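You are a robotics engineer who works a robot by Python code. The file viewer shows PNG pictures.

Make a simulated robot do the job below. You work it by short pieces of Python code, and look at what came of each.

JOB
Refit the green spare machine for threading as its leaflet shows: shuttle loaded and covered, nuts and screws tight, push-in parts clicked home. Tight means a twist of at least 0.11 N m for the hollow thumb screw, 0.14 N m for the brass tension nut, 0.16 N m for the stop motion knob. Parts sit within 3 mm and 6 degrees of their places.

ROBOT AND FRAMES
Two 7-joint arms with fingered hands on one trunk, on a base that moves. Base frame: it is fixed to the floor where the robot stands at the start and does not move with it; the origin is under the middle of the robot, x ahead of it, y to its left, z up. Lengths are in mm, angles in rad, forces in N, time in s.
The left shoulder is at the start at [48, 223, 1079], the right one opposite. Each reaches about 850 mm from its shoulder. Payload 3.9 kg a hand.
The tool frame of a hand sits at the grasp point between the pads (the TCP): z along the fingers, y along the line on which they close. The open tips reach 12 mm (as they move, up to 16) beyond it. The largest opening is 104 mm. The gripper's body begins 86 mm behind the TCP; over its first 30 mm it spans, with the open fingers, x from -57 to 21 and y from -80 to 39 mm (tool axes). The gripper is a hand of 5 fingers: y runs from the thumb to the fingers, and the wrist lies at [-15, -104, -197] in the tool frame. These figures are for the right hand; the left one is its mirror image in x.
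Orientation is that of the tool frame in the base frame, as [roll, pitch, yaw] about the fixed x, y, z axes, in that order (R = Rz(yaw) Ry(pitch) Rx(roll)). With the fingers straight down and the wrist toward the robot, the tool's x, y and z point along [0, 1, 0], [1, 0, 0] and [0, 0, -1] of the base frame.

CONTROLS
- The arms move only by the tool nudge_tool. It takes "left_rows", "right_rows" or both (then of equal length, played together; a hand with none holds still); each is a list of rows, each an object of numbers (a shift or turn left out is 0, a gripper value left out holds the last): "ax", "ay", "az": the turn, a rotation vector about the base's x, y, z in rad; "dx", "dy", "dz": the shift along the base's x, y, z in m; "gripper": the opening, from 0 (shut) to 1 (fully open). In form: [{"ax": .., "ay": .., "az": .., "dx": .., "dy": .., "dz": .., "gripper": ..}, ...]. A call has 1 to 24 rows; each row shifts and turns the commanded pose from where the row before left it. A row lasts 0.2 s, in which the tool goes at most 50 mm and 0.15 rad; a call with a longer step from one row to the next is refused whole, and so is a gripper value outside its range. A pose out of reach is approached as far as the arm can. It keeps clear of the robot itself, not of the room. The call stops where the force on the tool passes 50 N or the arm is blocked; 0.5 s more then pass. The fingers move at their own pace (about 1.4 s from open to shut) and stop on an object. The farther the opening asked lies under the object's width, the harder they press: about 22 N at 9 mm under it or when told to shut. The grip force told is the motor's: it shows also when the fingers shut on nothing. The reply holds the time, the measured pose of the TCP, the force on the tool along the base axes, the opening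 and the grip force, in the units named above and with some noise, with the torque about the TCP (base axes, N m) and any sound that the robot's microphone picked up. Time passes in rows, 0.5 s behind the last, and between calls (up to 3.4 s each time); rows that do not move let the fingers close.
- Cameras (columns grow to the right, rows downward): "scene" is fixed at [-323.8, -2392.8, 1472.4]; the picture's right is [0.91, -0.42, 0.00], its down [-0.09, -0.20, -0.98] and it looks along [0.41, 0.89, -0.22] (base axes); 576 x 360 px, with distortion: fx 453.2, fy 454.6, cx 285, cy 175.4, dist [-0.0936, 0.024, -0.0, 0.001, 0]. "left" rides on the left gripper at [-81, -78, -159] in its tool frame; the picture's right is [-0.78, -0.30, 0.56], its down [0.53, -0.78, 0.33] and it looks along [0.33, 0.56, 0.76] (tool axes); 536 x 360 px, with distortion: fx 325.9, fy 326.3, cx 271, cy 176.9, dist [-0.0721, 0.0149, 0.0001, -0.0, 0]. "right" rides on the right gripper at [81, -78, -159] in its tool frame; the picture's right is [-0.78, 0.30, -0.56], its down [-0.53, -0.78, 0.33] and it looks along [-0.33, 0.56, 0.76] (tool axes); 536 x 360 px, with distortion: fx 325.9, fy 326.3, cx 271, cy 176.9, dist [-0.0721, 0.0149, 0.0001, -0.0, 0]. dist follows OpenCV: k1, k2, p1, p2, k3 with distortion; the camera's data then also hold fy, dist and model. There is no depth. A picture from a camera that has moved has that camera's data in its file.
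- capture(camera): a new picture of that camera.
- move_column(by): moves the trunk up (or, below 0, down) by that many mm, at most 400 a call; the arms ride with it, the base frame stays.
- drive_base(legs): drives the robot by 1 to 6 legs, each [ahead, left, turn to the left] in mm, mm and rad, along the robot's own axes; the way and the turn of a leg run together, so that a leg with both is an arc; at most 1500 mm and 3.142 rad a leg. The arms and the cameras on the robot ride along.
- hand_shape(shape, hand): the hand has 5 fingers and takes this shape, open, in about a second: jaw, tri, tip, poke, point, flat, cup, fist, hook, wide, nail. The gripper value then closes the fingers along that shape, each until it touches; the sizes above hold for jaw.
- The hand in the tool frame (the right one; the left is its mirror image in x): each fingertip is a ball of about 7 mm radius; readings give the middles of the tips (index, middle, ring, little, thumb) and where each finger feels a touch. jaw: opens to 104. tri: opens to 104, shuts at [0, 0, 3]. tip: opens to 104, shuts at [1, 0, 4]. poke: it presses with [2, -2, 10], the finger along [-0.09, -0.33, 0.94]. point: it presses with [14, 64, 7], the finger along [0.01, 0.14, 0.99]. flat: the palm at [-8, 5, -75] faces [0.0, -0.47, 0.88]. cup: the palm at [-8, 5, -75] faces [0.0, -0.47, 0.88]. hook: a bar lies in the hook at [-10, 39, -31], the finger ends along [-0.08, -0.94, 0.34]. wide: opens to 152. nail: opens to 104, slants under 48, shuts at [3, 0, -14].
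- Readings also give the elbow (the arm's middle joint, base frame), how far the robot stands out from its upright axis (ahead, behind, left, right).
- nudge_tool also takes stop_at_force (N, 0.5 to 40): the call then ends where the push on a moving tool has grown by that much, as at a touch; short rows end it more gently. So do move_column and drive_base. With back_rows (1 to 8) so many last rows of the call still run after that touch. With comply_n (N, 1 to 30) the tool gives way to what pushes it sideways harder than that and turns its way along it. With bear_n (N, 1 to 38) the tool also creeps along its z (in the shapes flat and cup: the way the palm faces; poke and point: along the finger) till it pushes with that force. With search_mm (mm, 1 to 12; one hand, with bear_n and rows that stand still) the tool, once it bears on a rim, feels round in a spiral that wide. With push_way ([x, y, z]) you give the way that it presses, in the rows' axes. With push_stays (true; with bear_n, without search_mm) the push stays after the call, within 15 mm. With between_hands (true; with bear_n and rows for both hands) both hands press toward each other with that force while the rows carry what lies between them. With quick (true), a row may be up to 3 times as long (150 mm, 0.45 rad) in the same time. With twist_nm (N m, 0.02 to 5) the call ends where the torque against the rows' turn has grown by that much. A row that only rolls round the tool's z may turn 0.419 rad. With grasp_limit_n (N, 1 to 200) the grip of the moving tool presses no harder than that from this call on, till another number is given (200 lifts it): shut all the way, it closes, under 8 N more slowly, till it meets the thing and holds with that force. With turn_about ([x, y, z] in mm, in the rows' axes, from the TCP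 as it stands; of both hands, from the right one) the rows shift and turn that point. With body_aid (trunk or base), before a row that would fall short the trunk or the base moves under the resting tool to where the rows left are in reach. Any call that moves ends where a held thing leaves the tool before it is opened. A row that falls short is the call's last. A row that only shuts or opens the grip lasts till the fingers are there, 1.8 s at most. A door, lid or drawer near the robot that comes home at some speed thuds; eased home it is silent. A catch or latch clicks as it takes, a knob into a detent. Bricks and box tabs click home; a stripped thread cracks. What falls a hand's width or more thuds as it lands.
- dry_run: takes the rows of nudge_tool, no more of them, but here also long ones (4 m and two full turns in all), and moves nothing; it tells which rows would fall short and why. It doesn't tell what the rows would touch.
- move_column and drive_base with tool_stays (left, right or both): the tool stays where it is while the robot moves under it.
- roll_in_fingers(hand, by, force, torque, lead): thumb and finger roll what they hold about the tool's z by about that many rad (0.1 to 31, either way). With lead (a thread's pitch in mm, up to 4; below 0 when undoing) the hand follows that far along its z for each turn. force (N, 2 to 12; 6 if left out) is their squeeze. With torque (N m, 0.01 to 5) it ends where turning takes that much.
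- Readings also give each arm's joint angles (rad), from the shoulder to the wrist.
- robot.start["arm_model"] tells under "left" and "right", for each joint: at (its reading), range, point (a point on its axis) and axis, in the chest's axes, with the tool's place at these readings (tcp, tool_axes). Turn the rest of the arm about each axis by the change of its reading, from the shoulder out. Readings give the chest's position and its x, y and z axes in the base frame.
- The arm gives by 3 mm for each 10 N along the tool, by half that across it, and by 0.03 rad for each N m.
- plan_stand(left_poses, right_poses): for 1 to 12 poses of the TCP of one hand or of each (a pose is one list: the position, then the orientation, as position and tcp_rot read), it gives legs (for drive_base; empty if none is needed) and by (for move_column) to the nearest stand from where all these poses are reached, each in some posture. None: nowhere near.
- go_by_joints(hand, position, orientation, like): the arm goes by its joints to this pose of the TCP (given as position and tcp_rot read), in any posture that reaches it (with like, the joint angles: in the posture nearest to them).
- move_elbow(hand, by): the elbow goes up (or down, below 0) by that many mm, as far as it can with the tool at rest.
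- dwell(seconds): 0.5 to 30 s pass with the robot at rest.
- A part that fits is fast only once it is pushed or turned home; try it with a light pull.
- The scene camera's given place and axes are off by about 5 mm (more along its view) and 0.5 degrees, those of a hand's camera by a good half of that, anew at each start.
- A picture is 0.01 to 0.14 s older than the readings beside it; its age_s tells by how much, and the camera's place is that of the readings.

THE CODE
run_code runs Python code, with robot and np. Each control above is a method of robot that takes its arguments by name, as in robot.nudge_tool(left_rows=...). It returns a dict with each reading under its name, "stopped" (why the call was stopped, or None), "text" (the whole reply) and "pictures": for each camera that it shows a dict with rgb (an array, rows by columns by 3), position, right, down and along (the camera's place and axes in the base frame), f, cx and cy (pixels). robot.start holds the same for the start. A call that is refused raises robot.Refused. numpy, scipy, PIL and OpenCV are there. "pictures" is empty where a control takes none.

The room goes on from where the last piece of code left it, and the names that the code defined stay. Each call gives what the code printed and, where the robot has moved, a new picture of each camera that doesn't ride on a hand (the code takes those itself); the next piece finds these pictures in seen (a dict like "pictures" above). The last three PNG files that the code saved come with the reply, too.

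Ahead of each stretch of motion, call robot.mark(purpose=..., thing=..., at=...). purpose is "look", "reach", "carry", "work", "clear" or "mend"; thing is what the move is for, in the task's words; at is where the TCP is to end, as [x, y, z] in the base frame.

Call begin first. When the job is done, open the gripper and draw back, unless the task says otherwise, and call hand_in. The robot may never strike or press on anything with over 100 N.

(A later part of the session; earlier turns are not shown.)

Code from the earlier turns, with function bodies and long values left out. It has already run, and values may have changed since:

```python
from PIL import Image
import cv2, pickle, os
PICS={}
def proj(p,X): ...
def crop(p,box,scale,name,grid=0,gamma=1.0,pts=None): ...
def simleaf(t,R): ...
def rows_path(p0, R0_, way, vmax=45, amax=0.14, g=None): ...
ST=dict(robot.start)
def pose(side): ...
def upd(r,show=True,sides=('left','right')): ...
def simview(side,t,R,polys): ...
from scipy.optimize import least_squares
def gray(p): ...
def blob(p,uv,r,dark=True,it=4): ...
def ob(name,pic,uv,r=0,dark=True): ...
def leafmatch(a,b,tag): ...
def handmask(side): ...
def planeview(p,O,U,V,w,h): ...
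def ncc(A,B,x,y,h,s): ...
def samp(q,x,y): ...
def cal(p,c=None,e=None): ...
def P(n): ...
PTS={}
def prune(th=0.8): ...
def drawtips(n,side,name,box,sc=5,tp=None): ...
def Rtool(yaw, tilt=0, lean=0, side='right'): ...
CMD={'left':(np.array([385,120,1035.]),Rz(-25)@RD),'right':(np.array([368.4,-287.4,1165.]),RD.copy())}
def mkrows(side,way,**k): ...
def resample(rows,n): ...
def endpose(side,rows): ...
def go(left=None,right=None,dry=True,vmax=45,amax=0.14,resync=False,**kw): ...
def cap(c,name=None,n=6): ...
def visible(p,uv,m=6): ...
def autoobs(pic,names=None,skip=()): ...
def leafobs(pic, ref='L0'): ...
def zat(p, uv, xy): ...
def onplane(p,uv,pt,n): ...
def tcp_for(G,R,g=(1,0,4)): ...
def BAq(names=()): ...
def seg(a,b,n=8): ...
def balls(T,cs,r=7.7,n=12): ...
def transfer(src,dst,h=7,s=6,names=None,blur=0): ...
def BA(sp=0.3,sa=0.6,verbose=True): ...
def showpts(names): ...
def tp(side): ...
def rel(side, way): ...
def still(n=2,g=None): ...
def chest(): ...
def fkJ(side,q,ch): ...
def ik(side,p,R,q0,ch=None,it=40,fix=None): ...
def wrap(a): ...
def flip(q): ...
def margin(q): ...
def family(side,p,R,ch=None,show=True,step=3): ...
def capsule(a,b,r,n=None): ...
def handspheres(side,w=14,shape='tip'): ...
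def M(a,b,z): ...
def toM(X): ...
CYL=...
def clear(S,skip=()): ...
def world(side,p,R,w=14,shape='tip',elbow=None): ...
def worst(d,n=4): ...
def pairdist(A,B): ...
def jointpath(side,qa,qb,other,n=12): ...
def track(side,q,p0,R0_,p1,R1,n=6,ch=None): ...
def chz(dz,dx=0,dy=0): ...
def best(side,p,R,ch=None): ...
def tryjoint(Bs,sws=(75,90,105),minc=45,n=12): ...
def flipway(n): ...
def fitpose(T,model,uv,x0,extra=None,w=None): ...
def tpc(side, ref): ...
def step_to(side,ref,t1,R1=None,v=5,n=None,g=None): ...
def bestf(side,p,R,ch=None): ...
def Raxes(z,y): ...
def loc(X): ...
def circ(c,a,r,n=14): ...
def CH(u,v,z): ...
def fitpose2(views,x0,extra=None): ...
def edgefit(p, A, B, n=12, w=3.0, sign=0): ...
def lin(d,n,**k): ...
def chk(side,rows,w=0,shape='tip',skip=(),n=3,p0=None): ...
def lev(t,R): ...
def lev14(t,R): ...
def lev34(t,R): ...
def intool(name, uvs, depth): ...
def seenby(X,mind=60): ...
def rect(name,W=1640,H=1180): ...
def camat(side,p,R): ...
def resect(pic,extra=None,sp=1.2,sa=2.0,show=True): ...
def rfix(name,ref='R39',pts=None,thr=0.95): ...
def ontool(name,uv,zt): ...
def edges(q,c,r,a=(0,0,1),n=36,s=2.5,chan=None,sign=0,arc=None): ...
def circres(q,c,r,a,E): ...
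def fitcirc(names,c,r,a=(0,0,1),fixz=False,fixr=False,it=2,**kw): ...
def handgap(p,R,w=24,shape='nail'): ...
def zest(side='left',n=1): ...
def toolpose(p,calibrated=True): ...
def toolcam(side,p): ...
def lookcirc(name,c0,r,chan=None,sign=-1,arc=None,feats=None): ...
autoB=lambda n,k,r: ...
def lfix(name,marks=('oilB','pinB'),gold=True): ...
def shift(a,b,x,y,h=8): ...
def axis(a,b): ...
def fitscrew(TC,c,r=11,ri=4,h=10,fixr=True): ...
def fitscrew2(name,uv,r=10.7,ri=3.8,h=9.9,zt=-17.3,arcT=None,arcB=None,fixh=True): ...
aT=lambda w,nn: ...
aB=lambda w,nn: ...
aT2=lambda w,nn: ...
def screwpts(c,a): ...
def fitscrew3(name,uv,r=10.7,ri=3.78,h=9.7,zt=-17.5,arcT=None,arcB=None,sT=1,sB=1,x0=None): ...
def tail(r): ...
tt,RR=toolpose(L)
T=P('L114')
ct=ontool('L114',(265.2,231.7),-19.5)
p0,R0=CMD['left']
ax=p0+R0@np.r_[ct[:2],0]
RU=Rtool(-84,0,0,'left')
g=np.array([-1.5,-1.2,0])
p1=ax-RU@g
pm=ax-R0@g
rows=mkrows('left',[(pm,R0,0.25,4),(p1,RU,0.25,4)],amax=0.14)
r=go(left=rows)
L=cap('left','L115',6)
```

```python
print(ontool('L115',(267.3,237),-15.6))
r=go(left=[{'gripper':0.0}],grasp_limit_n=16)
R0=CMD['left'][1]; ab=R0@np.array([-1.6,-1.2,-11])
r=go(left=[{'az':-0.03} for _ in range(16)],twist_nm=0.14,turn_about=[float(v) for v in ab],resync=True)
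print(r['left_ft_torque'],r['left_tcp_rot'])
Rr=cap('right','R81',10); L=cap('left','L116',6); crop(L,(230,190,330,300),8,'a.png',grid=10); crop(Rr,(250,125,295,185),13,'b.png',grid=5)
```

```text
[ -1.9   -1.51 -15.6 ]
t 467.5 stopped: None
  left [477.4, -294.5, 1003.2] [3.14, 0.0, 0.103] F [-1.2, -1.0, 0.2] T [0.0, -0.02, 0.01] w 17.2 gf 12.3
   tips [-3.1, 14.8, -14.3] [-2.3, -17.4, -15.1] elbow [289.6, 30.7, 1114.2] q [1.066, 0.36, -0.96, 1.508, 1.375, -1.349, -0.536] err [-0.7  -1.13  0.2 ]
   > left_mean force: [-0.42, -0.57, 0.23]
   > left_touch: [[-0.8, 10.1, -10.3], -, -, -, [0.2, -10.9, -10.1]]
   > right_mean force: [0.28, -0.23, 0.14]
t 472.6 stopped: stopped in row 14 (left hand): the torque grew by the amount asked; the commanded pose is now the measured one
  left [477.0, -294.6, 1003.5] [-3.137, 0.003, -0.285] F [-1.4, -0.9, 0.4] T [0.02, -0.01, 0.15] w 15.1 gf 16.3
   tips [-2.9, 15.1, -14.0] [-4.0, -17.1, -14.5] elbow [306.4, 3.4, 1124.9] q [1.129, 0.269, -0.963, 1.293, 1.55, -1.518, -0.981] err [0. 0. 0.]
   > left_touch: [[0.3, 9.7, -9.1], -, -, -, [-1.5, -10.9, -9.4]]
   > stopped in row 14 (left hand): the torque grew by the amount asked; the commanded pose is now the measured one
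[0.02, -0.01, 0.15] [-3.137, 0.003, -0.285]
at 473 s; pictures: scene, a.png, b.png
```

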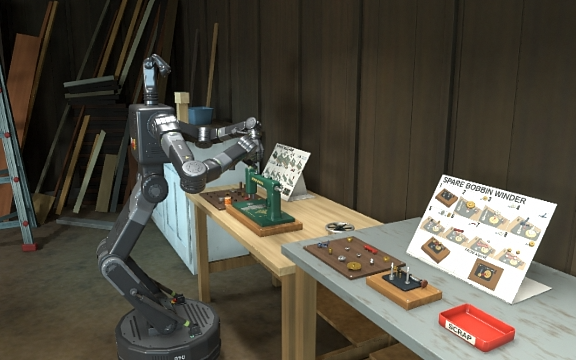

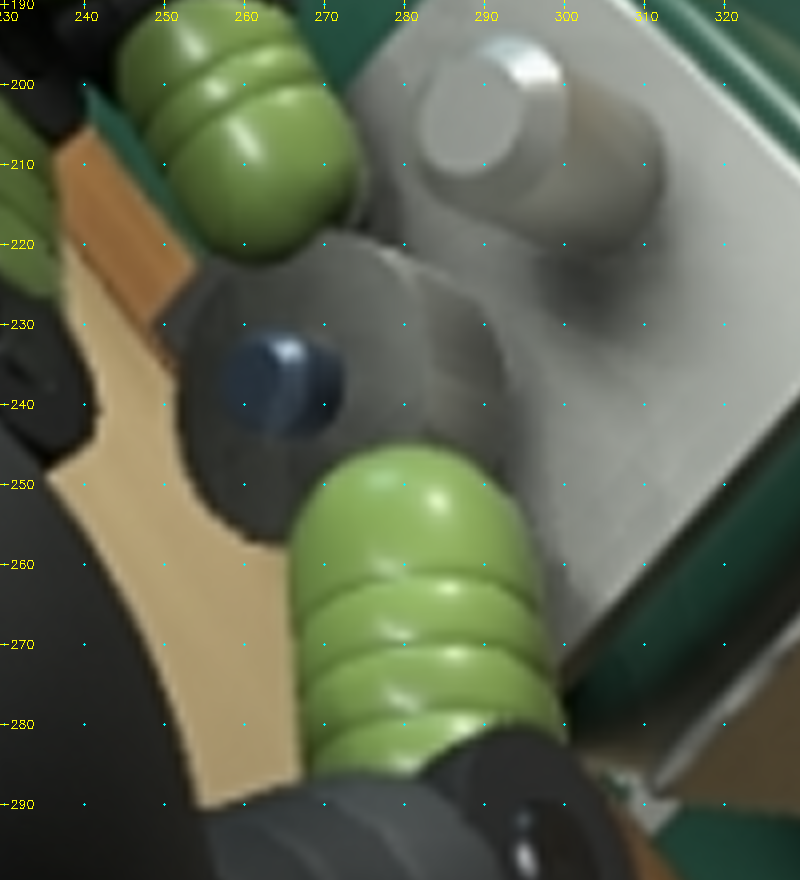

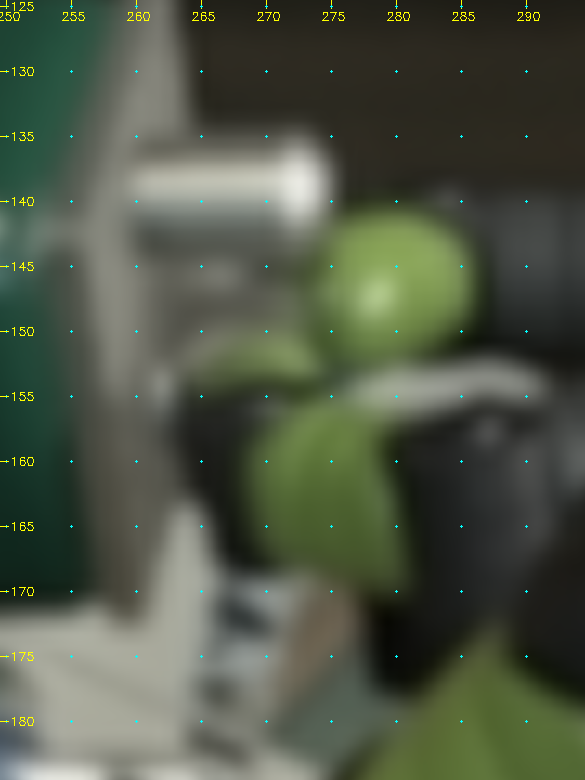

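```python
def twist(side='left',n=6):
    T=[]
    for i in range(n):
        r=robot.dwell(seconds=0.5); T.append(r[side+'_ft_torque'])
    upd(r,sides=()); T=np.array(T); print('torque',T.tolist(),'mean',T.mean(0).round(3),'F',r.get(side+'_mean force')); return T.mean(0)
twist()
```

```text
t 475.6 stopped: None
torque [[0.04, -0.01, 0.18], [-0.03, -0.02, 0.1], [0.06, 0.02, 0.09], [0.03, -0.03, 0.12], [0.0, -0.04, 0.15], [0.06, -0.03, 0.13]] mean [ 0.03 -0.02  0.13] F [-1.68, -0.75, 1.23]
at 476 s; pictures: scene
```

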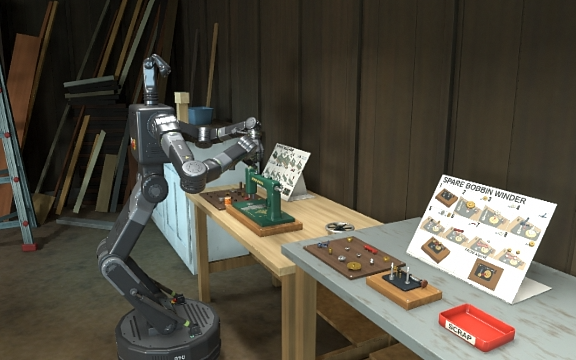

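```python
NUT=np.array([579,-118.2,783.])
lst=[]
for k,p in PICS.items():
    if p.get('cam') not in('left','right'): continue
    T=P(k); d=(NUT-T['position'])@T['along']
    if d>50:
        uv=proj(T,NUT)[0]
        if 15<uv[0]<520 and 15<uv[1]<345 and visible(T,uv,10): lst.append((round(d),k,uv.round()))
lst.sort(key=lambda x:x[0]); print(lst[:16])
ims=[]
for d,k,uv in lst[:12]:
    u,v=uv.astype(int); im=crop(PICS[k],(u-25,v-25,u+25,v+25),6,None); cv2.putText(im,k,(5,20),0,0.6,(255,255,0),1); ims.append(im)
Image.fromarray(np.vstack([np.hstack(ims[i:i+4]) for i in (0,4,8)])).save('a.png')
```

```text
[(262, 'L107', array([264.,  30.])), (281, 'L108', array([280.,  50.])), (281, 'L109', array([280.,  50.])), (282, 'L81', array([244.,  68.])), (284, 'L82', array([246.,  70.])), (297, 'L106', array([260.,  70.])), (303, 'L86', array([199.,  78.])), (304, 'L87', array([199.,  78.])), (305, 'L45', array([303.,  94.])), (313, 'L99', array([164., 107.])), (314, 'L100', array([165., 107.])), (324, 'L85', array([216.,  94.])), (327, 'L48', array([456.,  81.])), (327, 'L49', array([456.,  81.])), (329, 'L63', array([488.,  26.])), (329, 'L64', array([489.,  24.]))]
at 476 s; pictures: a.png
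```

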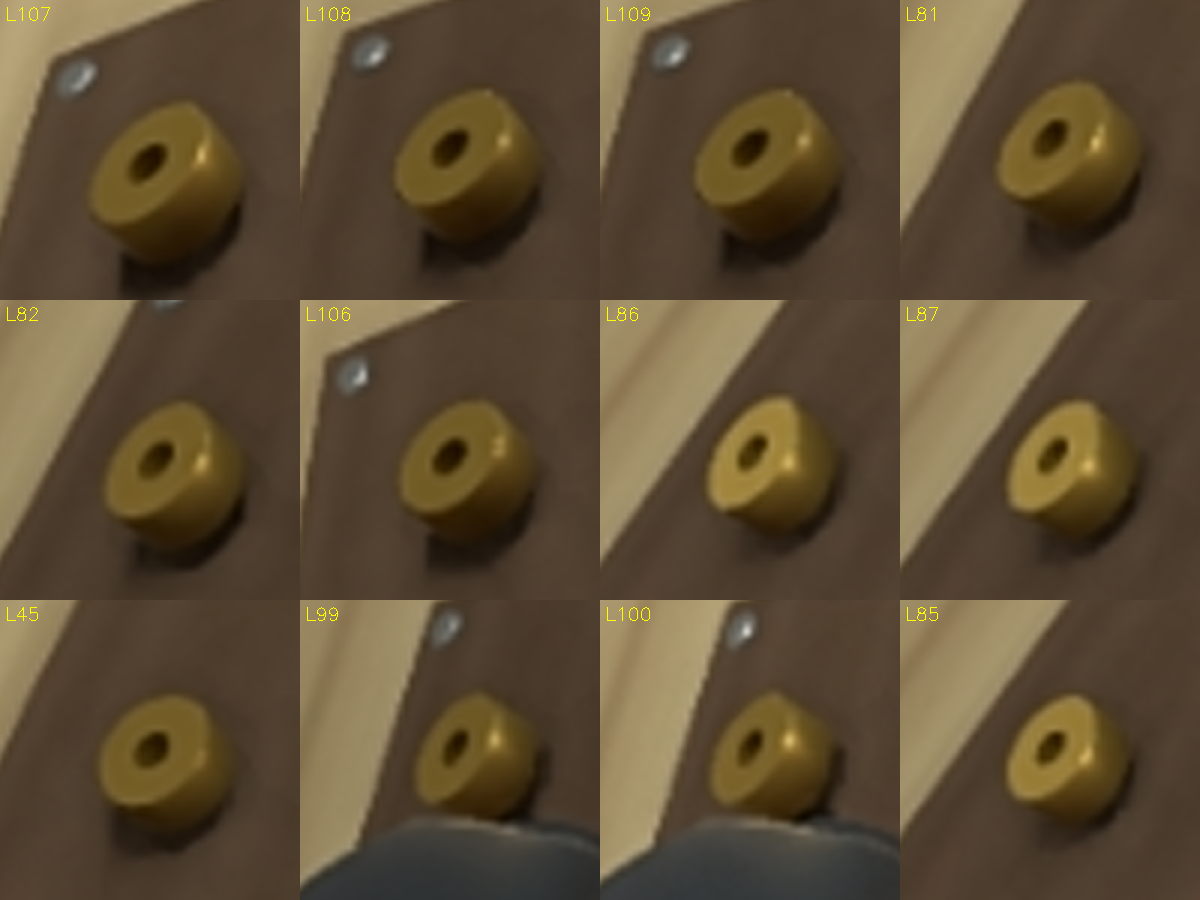

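```python
nm=['L107','L108','L109','L81','L106','L86','L45','L85','L48']
ch=(0.6,0.4,-1.0)
xi=fitcirc(nm,np.array([579,-118.2,783.]),3.1,sign=1,s=1.5,it=3)
x=fitcirc(nm,xi[:3],9.5,fixz=True,sign=-1,s=2,chan=ch,arc=lambda w,nn: nn@[0.85,0.5]<-0.1,it=3)
xb=fitcirc(nm,np.r_[x[:2],772.],x[3],fixr=True,sign=-1,s=2,chan=ch,arc=lambda w,nn: nn@[0.85,0.5]>0.4,it=3)
NUT=x[:3].copy()
for yaw in(-30,-45,-60,-75): print(yaw,best('left',(580,-118,767),Rtool(yaw,0,0,'left')), clear(world('left',np.array([580,-118,767.]),Rtool(yaw,0,0,'left'),30,'nail'),('nut',)).__class__ and sorted([(round(v),k) for k,v in clear(world('left',np.array([580,-118,767.]),Rtool(yaw,0,0,'left'),30,'nail'),('nut',)).items()])[:4])
ims=[]
for k in nm[:8]:
    u,v=proj(P(k),NUT)[0].astype(int); ims.append(crop(PICS[k],(u-25,v-25,u+25,v+25),6,None,pts=proj(P(k),np.vstack([circ(NUT,(0,0,1),x[3],12),circ(np.r_[NUT[:2],xb[2]],(0,0,1),x[3],12)]))))
Image.fromarray(np.vstack([np.hstack(ims[i:i+4]) for i in (0,4)])).save('a.png')
```

```text
circle [ 579.73 -118.33  783.12    3.13] rms px 0.47 {'L107': 23, 'L108': 36, 'L109': 36, 'L81': 12, 'L106': 36, 'L86': 36, 'L45': 36, 'L85': 36, 'L48': 22}
circle [ 579.75 -118.35  783.13    9.51] rms px 0.66 {'L107': 17, 'L108': 18, 'L109': 18, 'L81': 12, 'L106': 17, 'L86': 18, 'L45': 17, 'L85': 18, 'L48': 17}
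circle [ 580.22 -118.42  774.      9.51] rms px 0.65 {'L107': 15, 'L108': 14, 'L109': 14, 'L81': 10, 'L106': 15, 'L86': 15, 'L45': 14, 'L85': 15, 'L48': 3}
-30 (75, 0.91, [0.89, 0.51, -1.25, 1.05, 1.06, -0.6, 0.01]) [(2, 'table'), (4, 'felt'), (60, 'oil'), (71, 'wood')]
-45 (75, 0.88, [0.91, 0.48, -1.24, 0.91, 1.46, -0.65, -0.59]) [(2, 'table'), (4, 'felt'), (53, 'oil'), (58, 'wood')]
-60 (60, 0.67, [0.88, 0.36, -0.96, 0.7, 1.51, -0.89, -1.1]) [(2, 'table'), (11, 'felt'), (45, 'wood'), (50, 'oil')]
-75 (60, 0.24, [1.02, 0.2, -0.98, 0.28, 1.69, -1.08, -1.59]) [(2, 'table'), (21, 'felt'), (35, 'wood'), (53, 'oil')]
at 476 s; pictures: a.png
```

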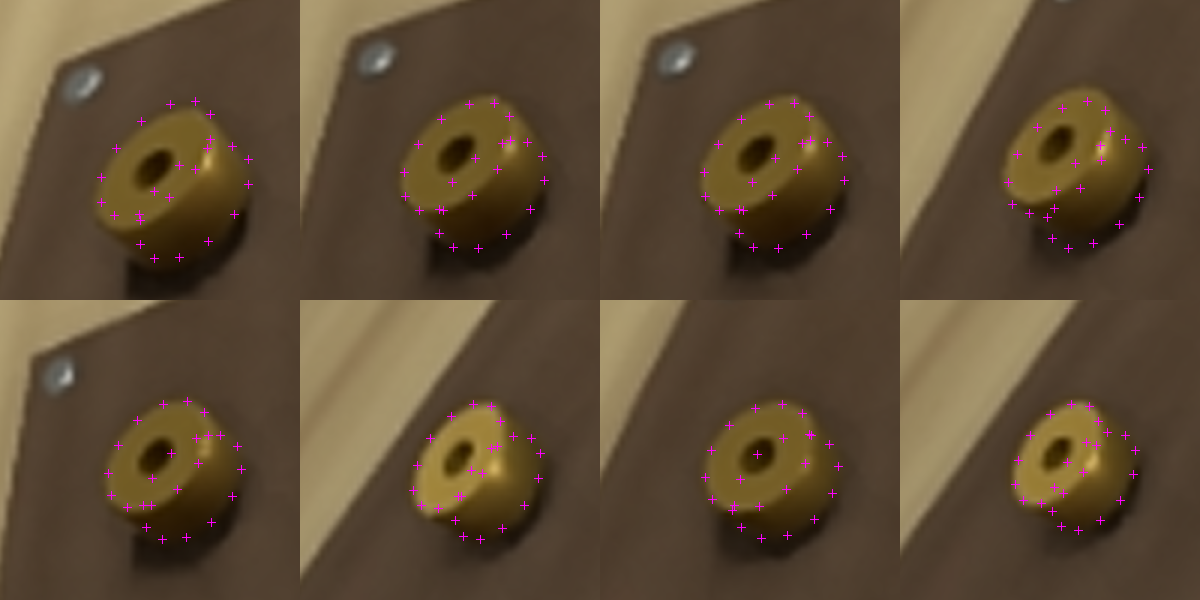

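```python
CYL['tscrew']=(476.4,-293.5,10.7,1019.5)
R0=CMD['left'][1]; ab=R0@np.array([-1.6,-1.2,-11])
r=go(left=[{'az':-0.03} for _ in range(2)],turn_about=[float(v) for v in ab],resync=True)
RN=Rtool(-58,0,0,'left'); gN=np.array([-1.7,-1.5,0])
tN=NUT-RN@gN; tN[2]=795
robot.mark(purpose='clear',thing='hollow thumb screw',at=[477,-294,1035])
r=go(left=[{'gripper':0.29}],grasp_limit_n=200)
p0,R0=CMD['left']; t0,_=tp('left'); 
way=rel('left',[(t0+[0,0,30],R0,0.29,15),((500,-240,1035),Rtool(-90,0,0,'left'),0.29,45),((560,-140,900),Rtool(-62,0,0,'left'),0.29,48),((578,-119,820),RN,0.29,42),(tN,RN,0.29,25)])
rows=mkrows('left',way)
if chk('left',rows,29,'nail',skip=('nut',)):
    robot.mark(purpose='reach',thing='brass tension nut',at=[580,-118,768])
    r=go(left=rows)
    L=cap('left','L117',6); Rr=cap('right','R82',8); crop(L,(200,170,360,330),6,'a.png',grid=10); crop(Rr,(235,125,305,200),12,'b.png',grid=5)
```

```text
t 476.3 stopped: None
  left [477.4, -294.5, 1003.7] [-3.133, 0.002, -0.339] F [-2.8, -1.2, 0.6] T [0.02, -0.02, 0.13] w 15.0 gf 15.9
   tips [-2.9, 15.1, -14.0] [-2.8, -16.8, -15.2] elbow [309.9, -3.0, 1128.8] q [1.14, 0.251, -0.967, 1.258, 1.566, -1.548, -1.04] err [0. 0. 0.]
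   > left_touch: [[0.2, 10.0, -9.0], -, -, -, [0.6, -11.1, -9.1]]
t 477.8 stopped: None
  left [477.5, -293.0, 1003.6] [-3.134, 0.001, -0.346] F [-0.1, 0.1, -0.5] T [0.0, -0.03, 0.01] w 29.9 gf 0.0
   tips [-2.5, 21.5, -14.3] [-2.3, -23.3, -15.4] elbow [307.8, -0.7, 1127.5] q [1.141, 0.251, -0.967, 1.253, 1.567, -1.552, -1.045] err [ 0.1  1.5 -0.1]
   > left_mean force: [-0.12, -0.61, -0.08]
   > right_mean force: [0.32, -0.1, 0.13]
14 rows; least clearance [('tscrew', (9, 1)), ('pbar', (11, 1)), ('nbar', (12, 1)), ('head', (16, 1)), ('stud', (25, 1))]
every row is in reach
t 481.1 stopped: None
  left [579.1, -118.1, 793.3] [3.138, -0.002, 0.548] F [-0.1, 0.7, 0.7] T [0.0, 0.0, 0.02] w 29.9 gf 0.1
   tips [-2.5, 21.5, -14.3] [-2.3, -23.3, -15.4] elbow [245.7, 47.0, 1056.1] q [0.84, 0.407, -0.845, 0.869, 1.36, -0.953, -0.956] err [-2.34  1.21 -0.32]
at 481 s; pictures: scene, a.png, b.png
```

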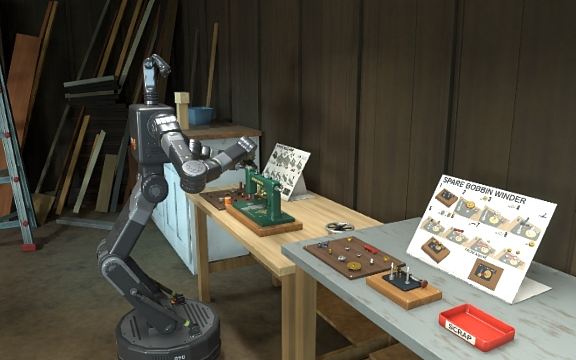

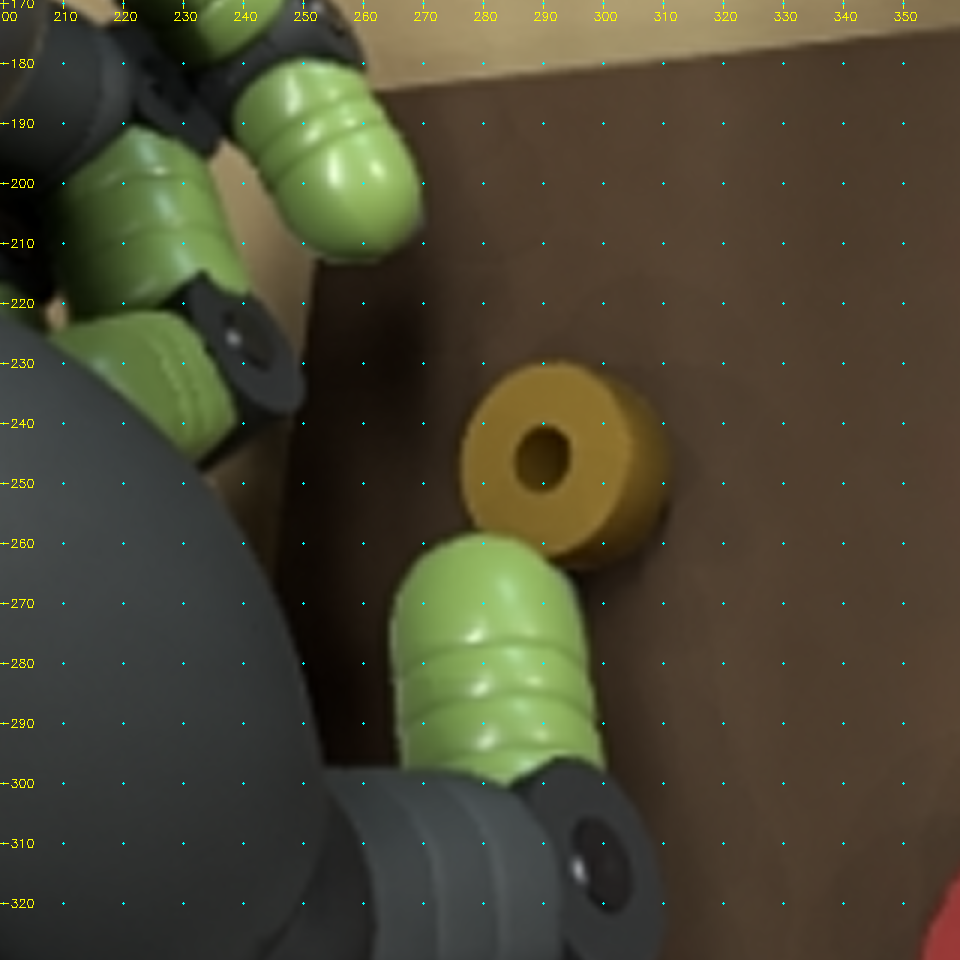

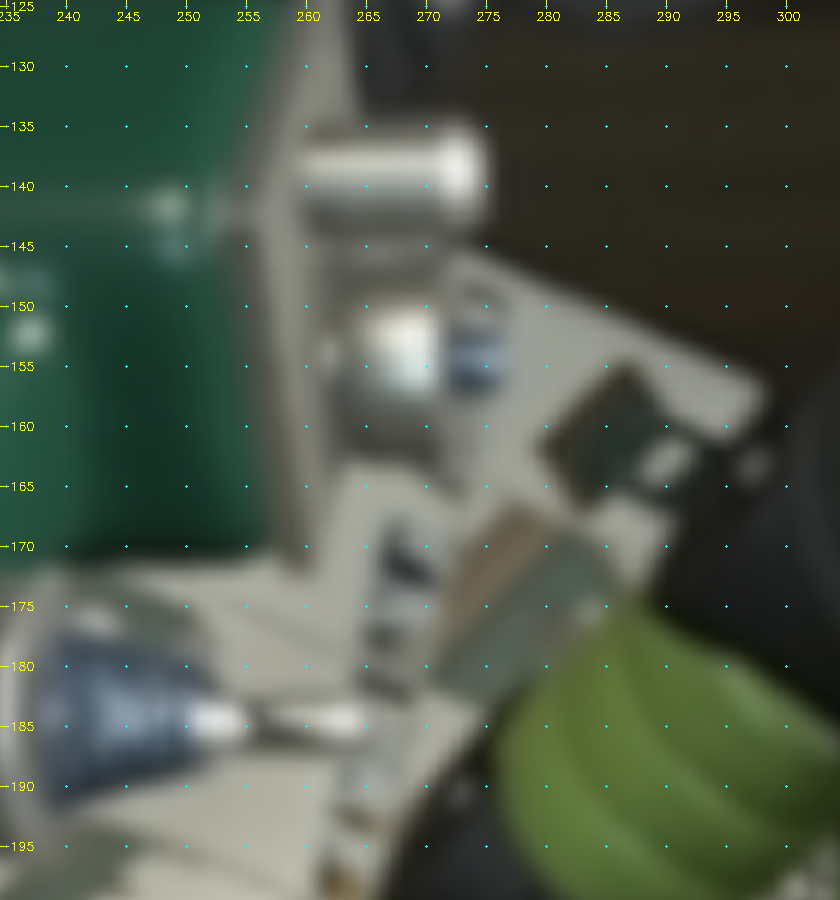

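```python
c=fitcirc(['L117'],NUT,9.5,fixz=True,fixr=True,sign=-1,s=3,chan=ch,arc=lambda w,nn: w[1]<256 and nn[0]<0.5,it=3)
c2=fitcirc(['L117'],NUT,3.2,fixz=True,sign=1,s=2,it=3)
c3=fitcirc(['L117'],NUT,9.5,fixz=True,sign=-1,s=2,chan=ch,arc=lambda w,nn: w[1]<256 or w[0]>292,it=3)
tt,RR=toolpose(PICS['L117']); print(tt, RR.T@(c2[:3]-tt), RR.T@(c3[:3]-tt), RR.T@[0,0,-1])
c4=fitcirc(['L117']+nm,NUT,3.2,sign=1,s=2,it=3)
```

```text
circle [ 580.25 -117.36  783.13    9.5 ] rms px 0.17 {'L117': 16}
circle [ 579.92 -117.23  783.13    3.32] rms px 0.09 {'L117': 36}
circle [ 579.77 -117.24  783.13    9.88] rms px 0.34 {'L117': 29}
[ 579.83 -117.92  794.99] [ 0.4  -0.58 11.87] [ 0.27 -0.65 11.87] [-0. -0.  1.]
circle [ 579.29 -117.91  783.62    3.13] rms px 0.71 {'L117': 36, 'L107': 30, 'L108': 36, 'L109': 36, 'L81': 22, 'L106': 36, 'L86': 36, 'L45': 36, 'L85': 36, 'L48': 36}
at 481 s; pictures: none, as the robot has not moved
```

```python
p0,R0=CMD['left']; d=R0@np.array([1.4,0.3,0]); 
r=go(left=mkrows('left',[(p0+d+[0,0,-16],R0,None,8),(p0+d+[0,0,-26.5],R0,None,5.3)]))
L=cap('left','L118',6); crop(L,(220,190,340,310),8,'a.png',grid=10)
tt,RR=toolpose(L); 
c2=fitcirc(['L118'],NUT+[0.2,1,0],3.3,fixz=True,sign=1,s=3,it=3); print(tt,RR.T@(c2[:3]-tt))
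```

```text
t 482.5 stopped: None
  left [582.5, -116.5, 767.2] [3.138, -0.002, 0.548] F [-0.5, -0.6, 0.3] T [-0.03, -0.05, 0.0] w 29.9 gf 0.1
   tips [-2.5, 21.5, -14.3] [-2.3, -23.3, -15.4] elbow [251.4, 27.4, 1051.1] q [0.838, 0.349, -0.827, 0.733, 1.384, -0.92, -1.065] err [-0.28  2.33  0.08]
circle [ 580.51 -117.32  783.13    3.32] rms px 0.11 {'L118': 36}
[ 582.8  -117.17  768.14] [ -1.96  -1.01 -14.99]
at 482 s; pictures: scene, a.png
```

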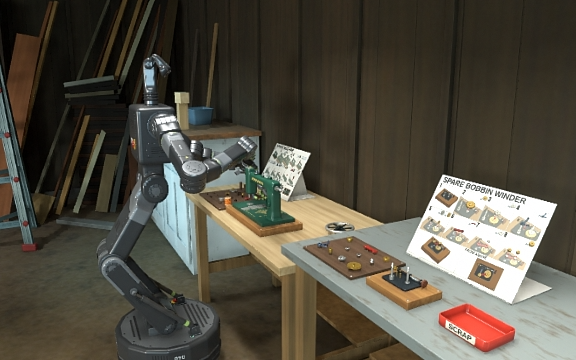

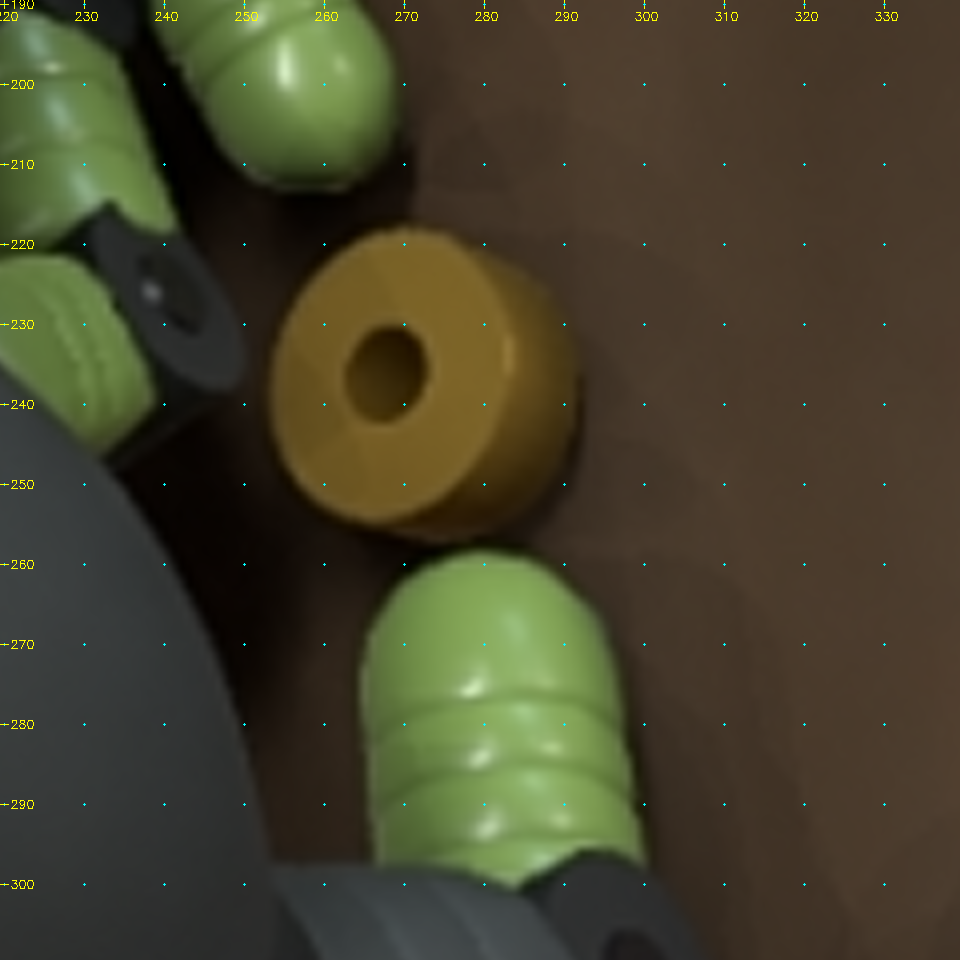

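```python
r=go(left=[{'gripper':0.0}],grasp_limit_n=6)
robot.mark(purpose='carry',thing='brass tension nut',at=[470,-365,1005])
r=go(left=lin((0,0,24),3))
L=cap('left','L119',8); crop(L,(230,195,320,285),10,'a.png',grid=10)
```

```text
t 484.0 stopped: None
  left [581.8, -117.9, 766.6] [3.138, -0.004, 0.548] F [0.1, -0.4, 0.9] T [-0.01, -0.03, 0.0] w 14.2 gf 5.8
   tips [-3.0, 14.1, -12.5] [-3.0, -16.3, -15.1] elbow [252.5, 33.5, 1052.8] q [0.836, 0.351, -0.827, 0.738, 1.382, -0.918, -1.061] err [-0.98  0.93 -0.52]
   > left_mean force: [-0.14, -0.07, 0.18]
   > left_touch: [[-1.7, 9.4, -11.9], -, -, -, [-2.1, -9.9, -10.9]]
   > right_mean force: [0.06, -0.01, 0.19]
t 485.0 stopped: None
  left [582.1, -116.6, 791.3] [3.138, -0.004, 0.548] F [0.1, 0.5, 0.0] T [-0.04, -0.02, -0.04] w 14.2 gf 5.7
   tips [-3.0, 14.1, -12.5] [-3.0, -16.3, -15.1] elbow [249.2, 43.7, 1055.9] q [0.841, 0.396, -0.834, 0.846, 1.354, -0.955, -0.972] err [-0.68  2.23  0.18]
   > left_touch: [[-2.3, 9.0, -12.3], -, -, -, [-1.3, -10.3, -11.3]]
at 485 s; pictures: scene, a.png
```

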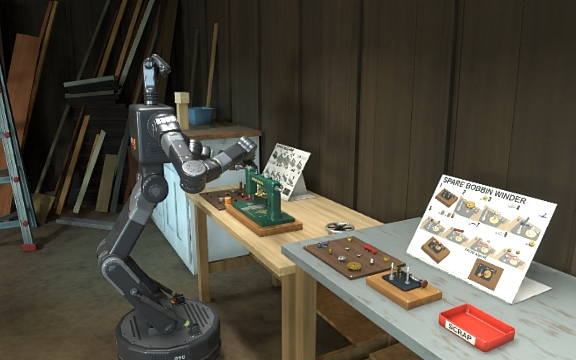

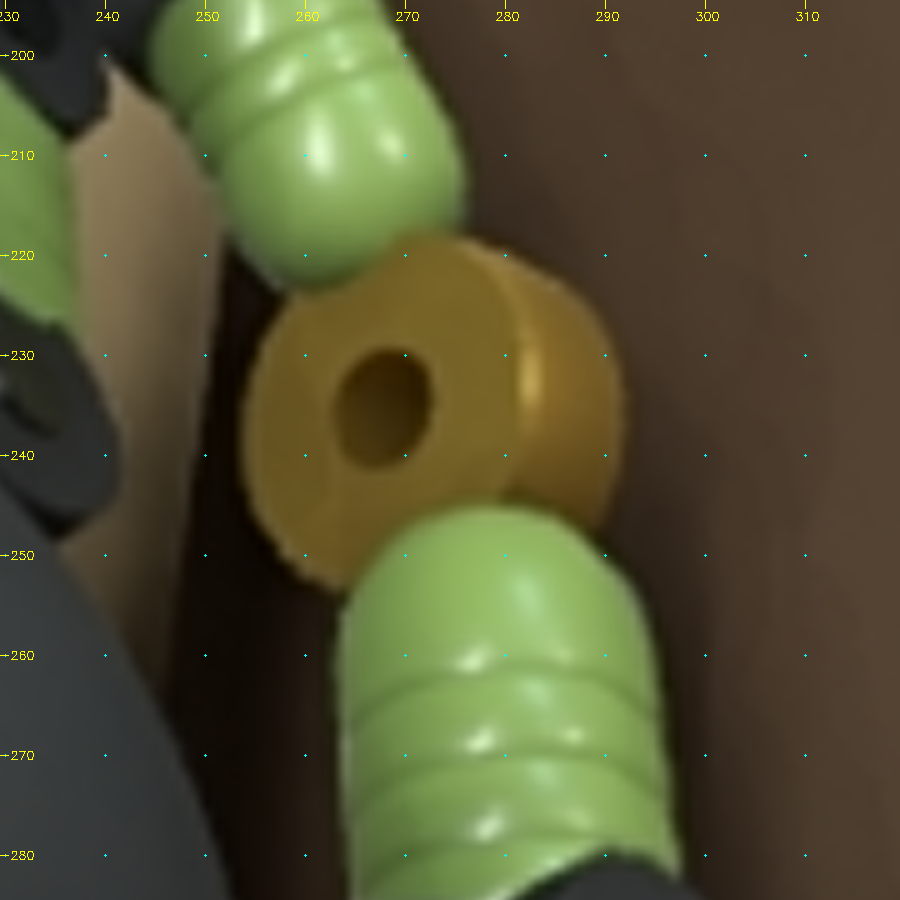

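```python
def fitcyl(name,x0,r,ri,h,zt,arcT=None,arcB=None,sT=-1,sB=-1,chan=None,free=False,sI=1):
    p=PICS[name]; TC=toolcam('left',p); x=np.r_[x0,r,ri,h].astype(float)
    for it,s in enumerate((2.5,1.5,1.5)):
        a=axis(x[3],x[4])
        E1=edges(TC,x[:3],x[5],a,n=60,s=s,sign=sT,arc=arcT,chan=chan); E2=edges(TC,x[:3],x[6],a,n=30,s=s,sign=sI) if ri else np.zeros((0,2)); E3=edges(TC,x[:3]+a*x[7],x[5],a,n=60,s=s,sign=sB,arc=arcB,chan=chan)
        def f(x):
            a=axis(x[3],x[4]); w=10 if free else 0.01
            return np.r_[circres(TC,x[:3],x[5],a,E1)/.2,(circres(TC,x[:3],x[6],a,E2)/.2 if len(E2) else []),(circres(TC,x[:3]+a*x[7],x[5],a,E3)/.3 if len(E3) else []),(x[2]-zt)/(0.01 if free else 0.3),(x[5]-r)/w,(x[6]-ri)/w,(x[7]-h)/w]
        S=least_squares(f,x,loss='soft_l1'); x=S.x
    print(name,len(E1),len(E2),len(E3),'c',x[:3].round(2),'tilt',np.degrees(x[3:5]).round(1),'r,ri,h',x[5:].round(2),'rms',np.sqrt((S.fun**2).mean()).round(2))
    return x,np.vstack([e for e in(E1,E2,E3) if len(e)])
xa,E=fitcyl('L118',[-1.96,-1,-15,0,0],9.7,3.32,9,-15,chan=ch,free=True,arcB=lambda w,nn:nn@[0.9,0.4]>0.4)
xb_,E=fitcyl('L119',[-1.96,-0.5,-15,0,0],xa[5],xa[6],xa[7],-15,chan=ch,arcT=lambda w,nn:(w[0]<262 and w[1]>226) or (w[0]>277 and 222<w[1]<243),arcB=lambda w,nn:w[0]>280 and w[1]<246 and nn[0]>0.2)
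crop(L,(230,195,320,285),10,'a.png',pts=E)
```

```text
L118 57 30 23 c [ -2.1   -0.99 -15.  ] tilt [ 0.3 -0.4] r,ri,h [9.83 3.31 8.2 ] rms 1.42
L119 21 30 17 c [ -2.61  -0.91 -15.71] tilt [-1.  -1.8] r,ri,h [9.84 3.3  8.2 ] rms 1.25
at 485 s; pictures: a.png
```

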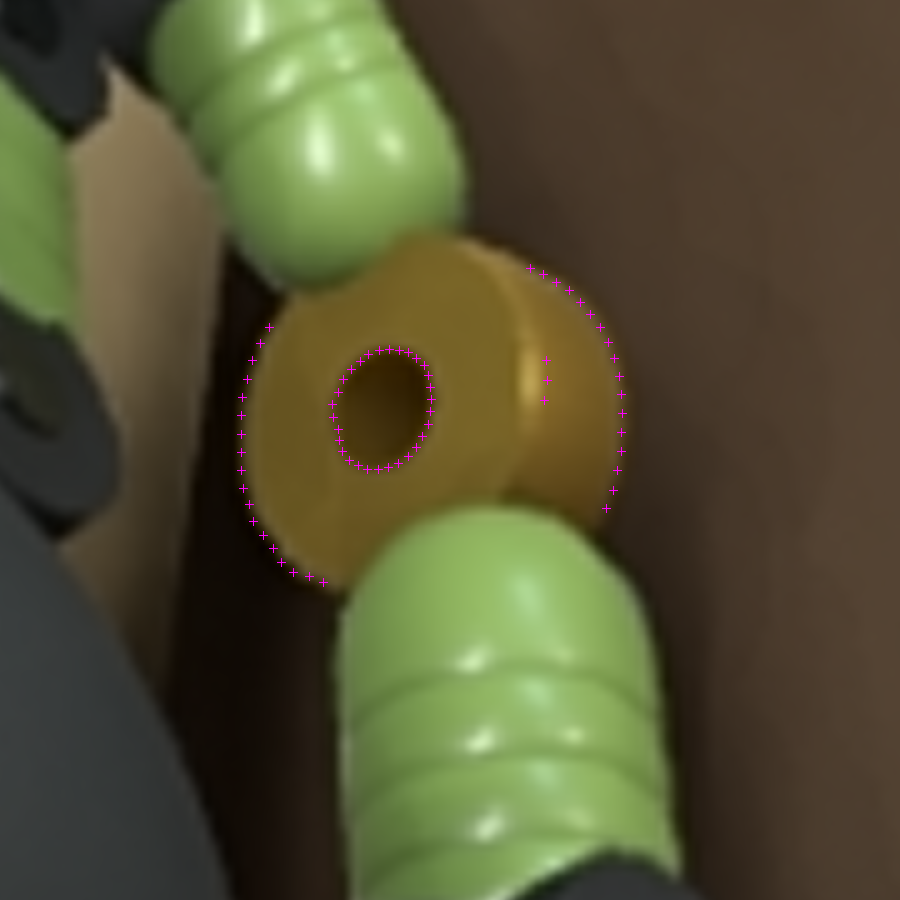

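```python
aN=axis(np.radians(-1),np.radians(-1.2)); cN=np.array([-2.3,-0.6,-15.2]); endN=cN+12*aN
RN2=Rtool(-64,1.0,1.2,'left'); print(RN2@aN)
SP=PTS['studtop'] if 'studtop' in PTS else np.array([468.8,-365,1022.]); print(SP)
tgt=SP+[0,0,8]-RN2@endN
R0=CMD['left'][1]
way=rel('left',[((580,-120,830),R0,None,20),((555,-200,990),Rtool(-60,0,0,'left'),None,26),((510,-310,1045),RN2,None,26),((474,-360,1042),RN2,None,22),(tgt,RN2,None,8)])
rows=mkrows('left',way); ok=chk('left',rows,14,'nail',skip=('nut',)); print(handgap(tgt,RN2,14))
if ok and len(rows)<=24:
    r=go(left=rows)
    L=cap('left','L120',8); Rr=cap('right','R83',10)
    crop(L,(230,195,350,295),8,'a.png',grid=10); crop(Rr,(235,155,305,215),14,'b.png',grid=5)
    print(toolpose(L)[0])
```

```text
[ 0.  0. -1.]
[ 468.76 -364.96 1021.99]
21 rows; least clearance [('stud', (9, 21)), ('pbar', (26, 16)), ('head', (28, 21)), ('nbar', (28, 17)), ('tscrew', (29, 14))]
every row is in reach
98.9390208928608
t 489.6 stopped: None
  left [470.3, -364.3, 1024.7] [3.117, -0.02, 0.45] F [-0.4, 0.5, -0.1] T [0.0, 0.01, -0.04] w 13.0 gf 6.6
   tips [-3.0, 14.1, -12.5] [-3.0, -16.3, -15.1] elbow [302.1, -9.1, 1110.0] q [1.086, 0.229, -1.018, 1.618, 1.035, -1.306, 0.021] err [-1.43  1.93 -0.43]
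   > left_touch: [[-1.6, 8.8, -11.4], -, -, -, [-3.6, -10.8, -14.3]]
[ 470.6  -365.71 1025.67]
at 490 s; pictures: scene, a.png, b.png
```

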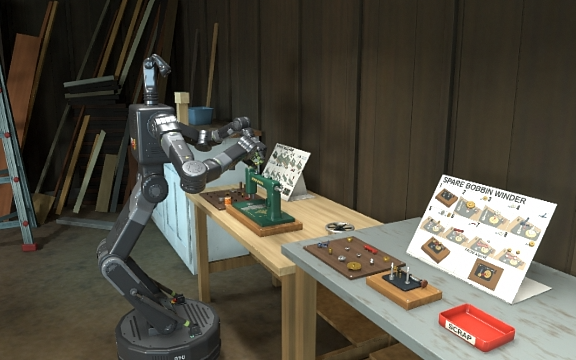

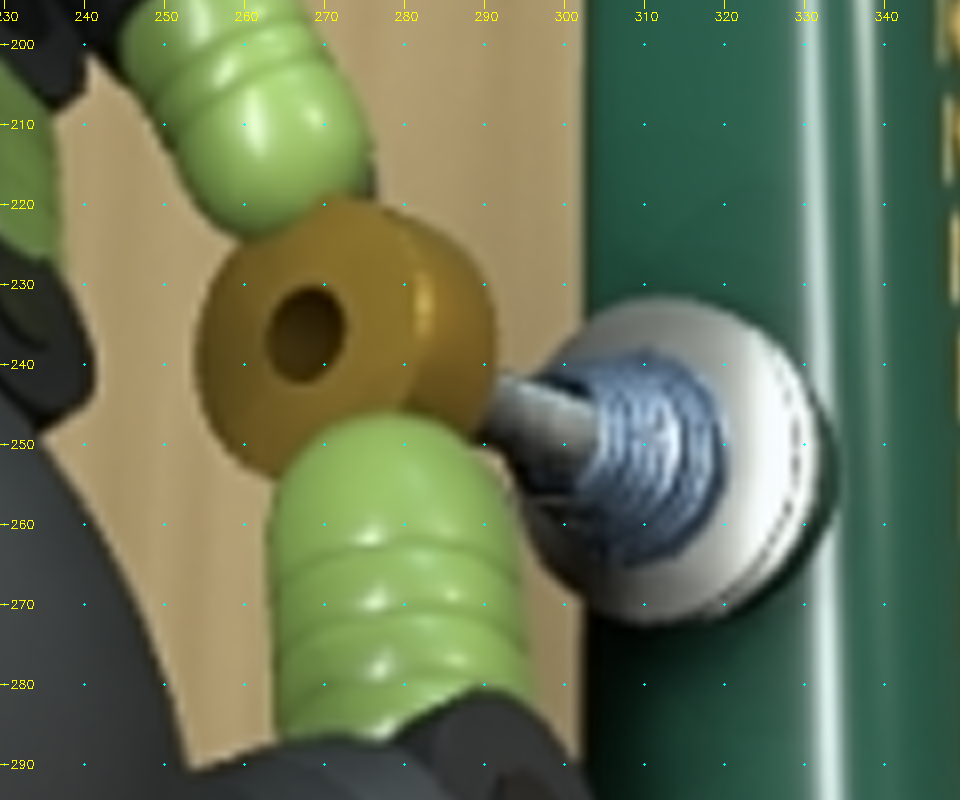

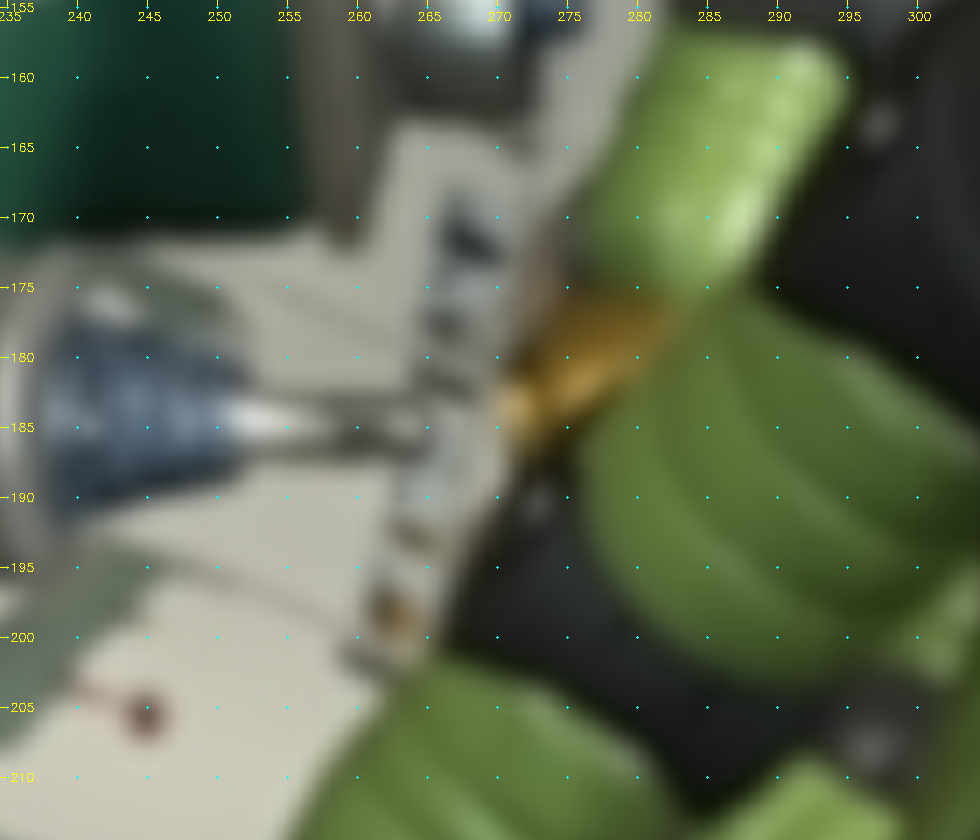

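```python
xn,E=fitcyl('L120',[-2.3,-0.9,-15.2,0,0],xa[5],xa[6],xa[7],-15.2,chan=(0,0.3,1.0),sT=1,sB=1,arcT=lambda w,nn:(w[0]<262 and w[1]>226),arcB=lambda w,nn:w[0]>278 and w[1]<240 and nn[0]>0.2)
rfix('R83'); lfix('L120')
T=P('L120'); tt,RR=toolpose(PICS['L120']); print(tt)
a=axis(xn[3],xn[4]); c=xn[:3]
Wtop=tt+RR@c; Wend=tt+RR@(c+12*a); print('nut top',Wtop,'end',Wend,RR@a)
crop(PICS['L120'],(245,210,345,285),10,'a.png',pts=np.vstack([E,proj(T,circ(SP,(0,0,1),3.05,10)),proj(T,circ(SP-[0,0,10],(0,0,1),3.05,10))]))
Q=P('R83'); crop(PICS['R83'],(245,165,295,205),20,'b.png',pts=np.vstack([proj(Q,circ(Wtop+8.2*RR@a,RR@a,9.84,20)),proj(Q,[Wend,SP]),proj(Q,circ(Wend,RR@a,5,10))]))
dsc=fitcirc(['L120'],np.r_[SP[:2],994],13.5,fixz=True,sign=-1,s=4,it=3,arc=lambda w,nn: abs(nn[1])>0.8 and w[0]>305)
```

```text
L120 19 30 13 c [ -1.89  -0.95 -14.88] tilt [-3.2 -2.4] r,ri,h [9.83 3.31 8.2 ] rms 0.66
R83 12 rms 0.13 [-0.27  0.74 -0.69 -0.35 -0.31 -1.68]
L120 2 rms 0.12 [-0.04 -0.1  -0.3   0.08 -0.34 -1.04]
[ 470.47 -365.71 1025.97]
nut top [ 467.92 -365.5  1040.78] end [ 467.46 -365.47 1028.79] [-0.04  0.   -1.  ]
circle [ 467.85 -364.95  994.     12.99] rms px 0.49 {'L120': 10}
at 490 s; pictures: a.png, b.png
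```

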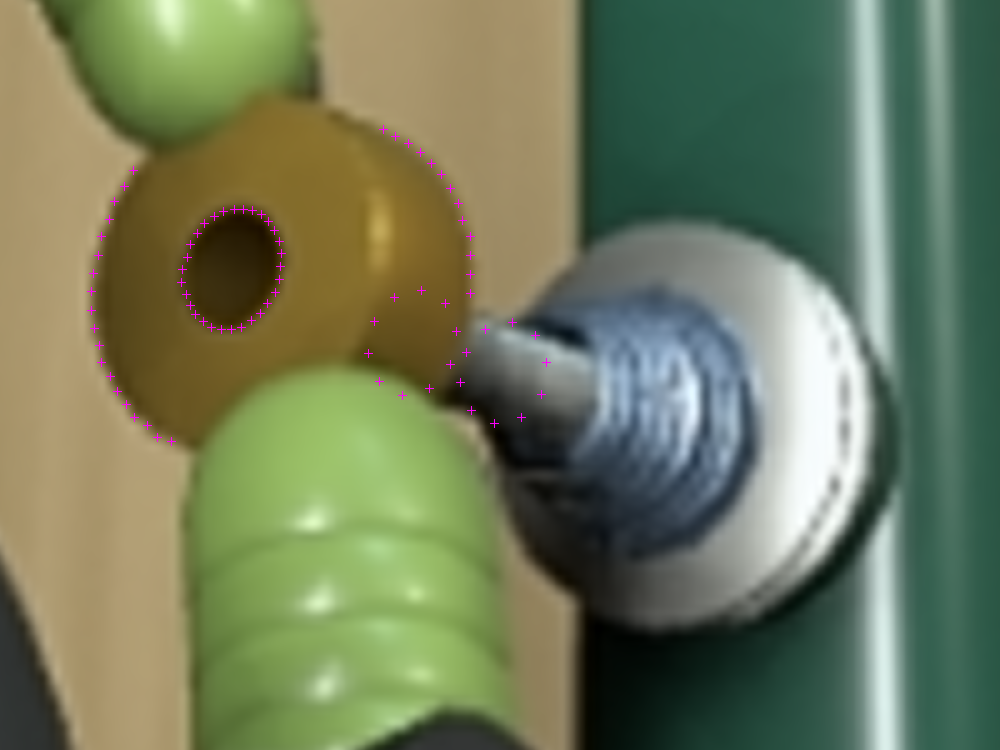

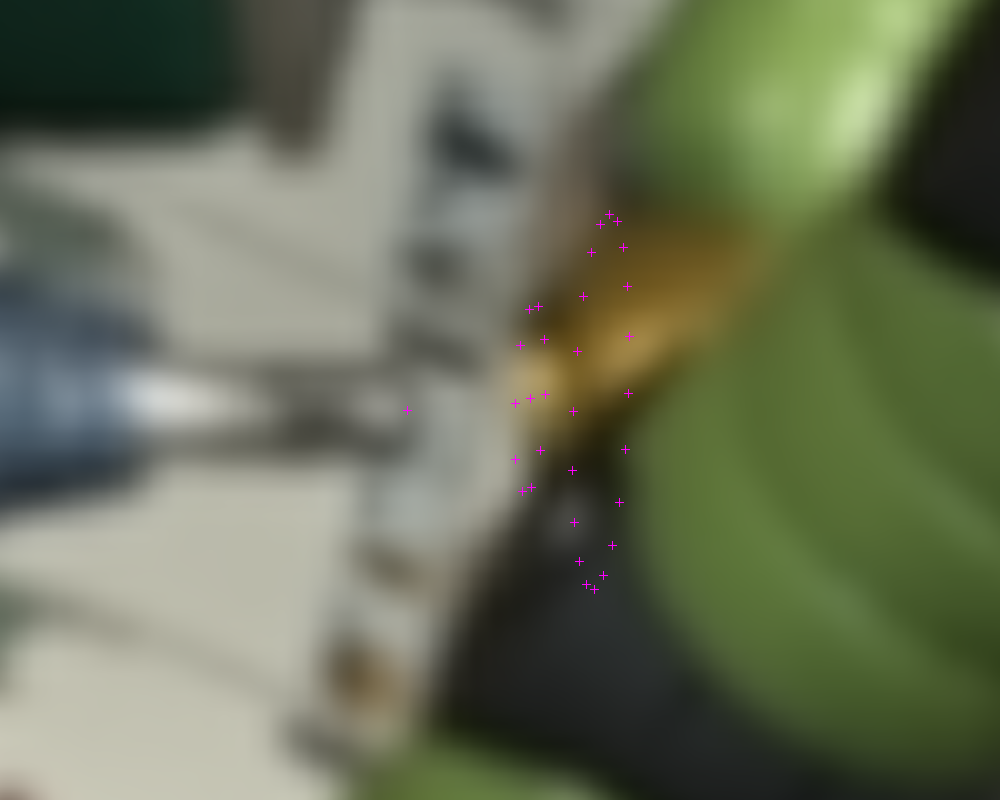

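```python
aN=axis(np.radians(-2.6),np.radians(-2.1)); cN=c.copy(); endN=cN+12*aN
RN3=Rtool(-64,2.6,2.1,'left')
p0,R0=CMD['left']; e0=p0+R0@endN
p1=e0+np.array([1.1,0.5,-4.0])-RN3@endN; p2=p1+np.array([0,0,-18.])
r=go(left=mkrows('left',[(p1,RN3,None,2),(p2,RN3,None,2.25)]),stop_at_force=2.5)
L=cap('left','L121',8); Rr=cap('right','R84',10)
crop(L,(230,195,350,295),8,'a.png',grid=10); crop(Rr,(225,155,295,215),14,'b.png',grid=5)
print(toolpose(L)[0])
```

```text
t 492.5 stopped: stopped in row 11 (left hand): the force on the tool changed by as much as was asked; the commanded pose now lies on the row's line, as far along as the tool got
  left [471.7, -363.7, 1008.2] [3.102, -0.049, 0.449] F [-0.5, -0.7, -0.2] T [-0.01, -0.03, 0.0] w 12.9 gf 6.5
   tips [-3.0, 13.4, -13.3] [-3.0, -16.1, -13.6] elbow [294.1, -5.7, 1097.8] q [1.049, 0.243, -1.035, 1.63, 0.99, -1.26, 0.007] err [0. 0. 0.]
   > left_touch: [[-1.1, 9.2, -11.0], -, -, -, [-2.4, -11.2, -12.6]]
   > stopped in row 11 (left hand): the force on the tool changed by as much as was asked; the commanded pose now lies on the row's line, as far along as the tool got
[ 471.99 -365.32 1008.3 ]
at 492 s; pictures: scene, a.png, b.png
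```

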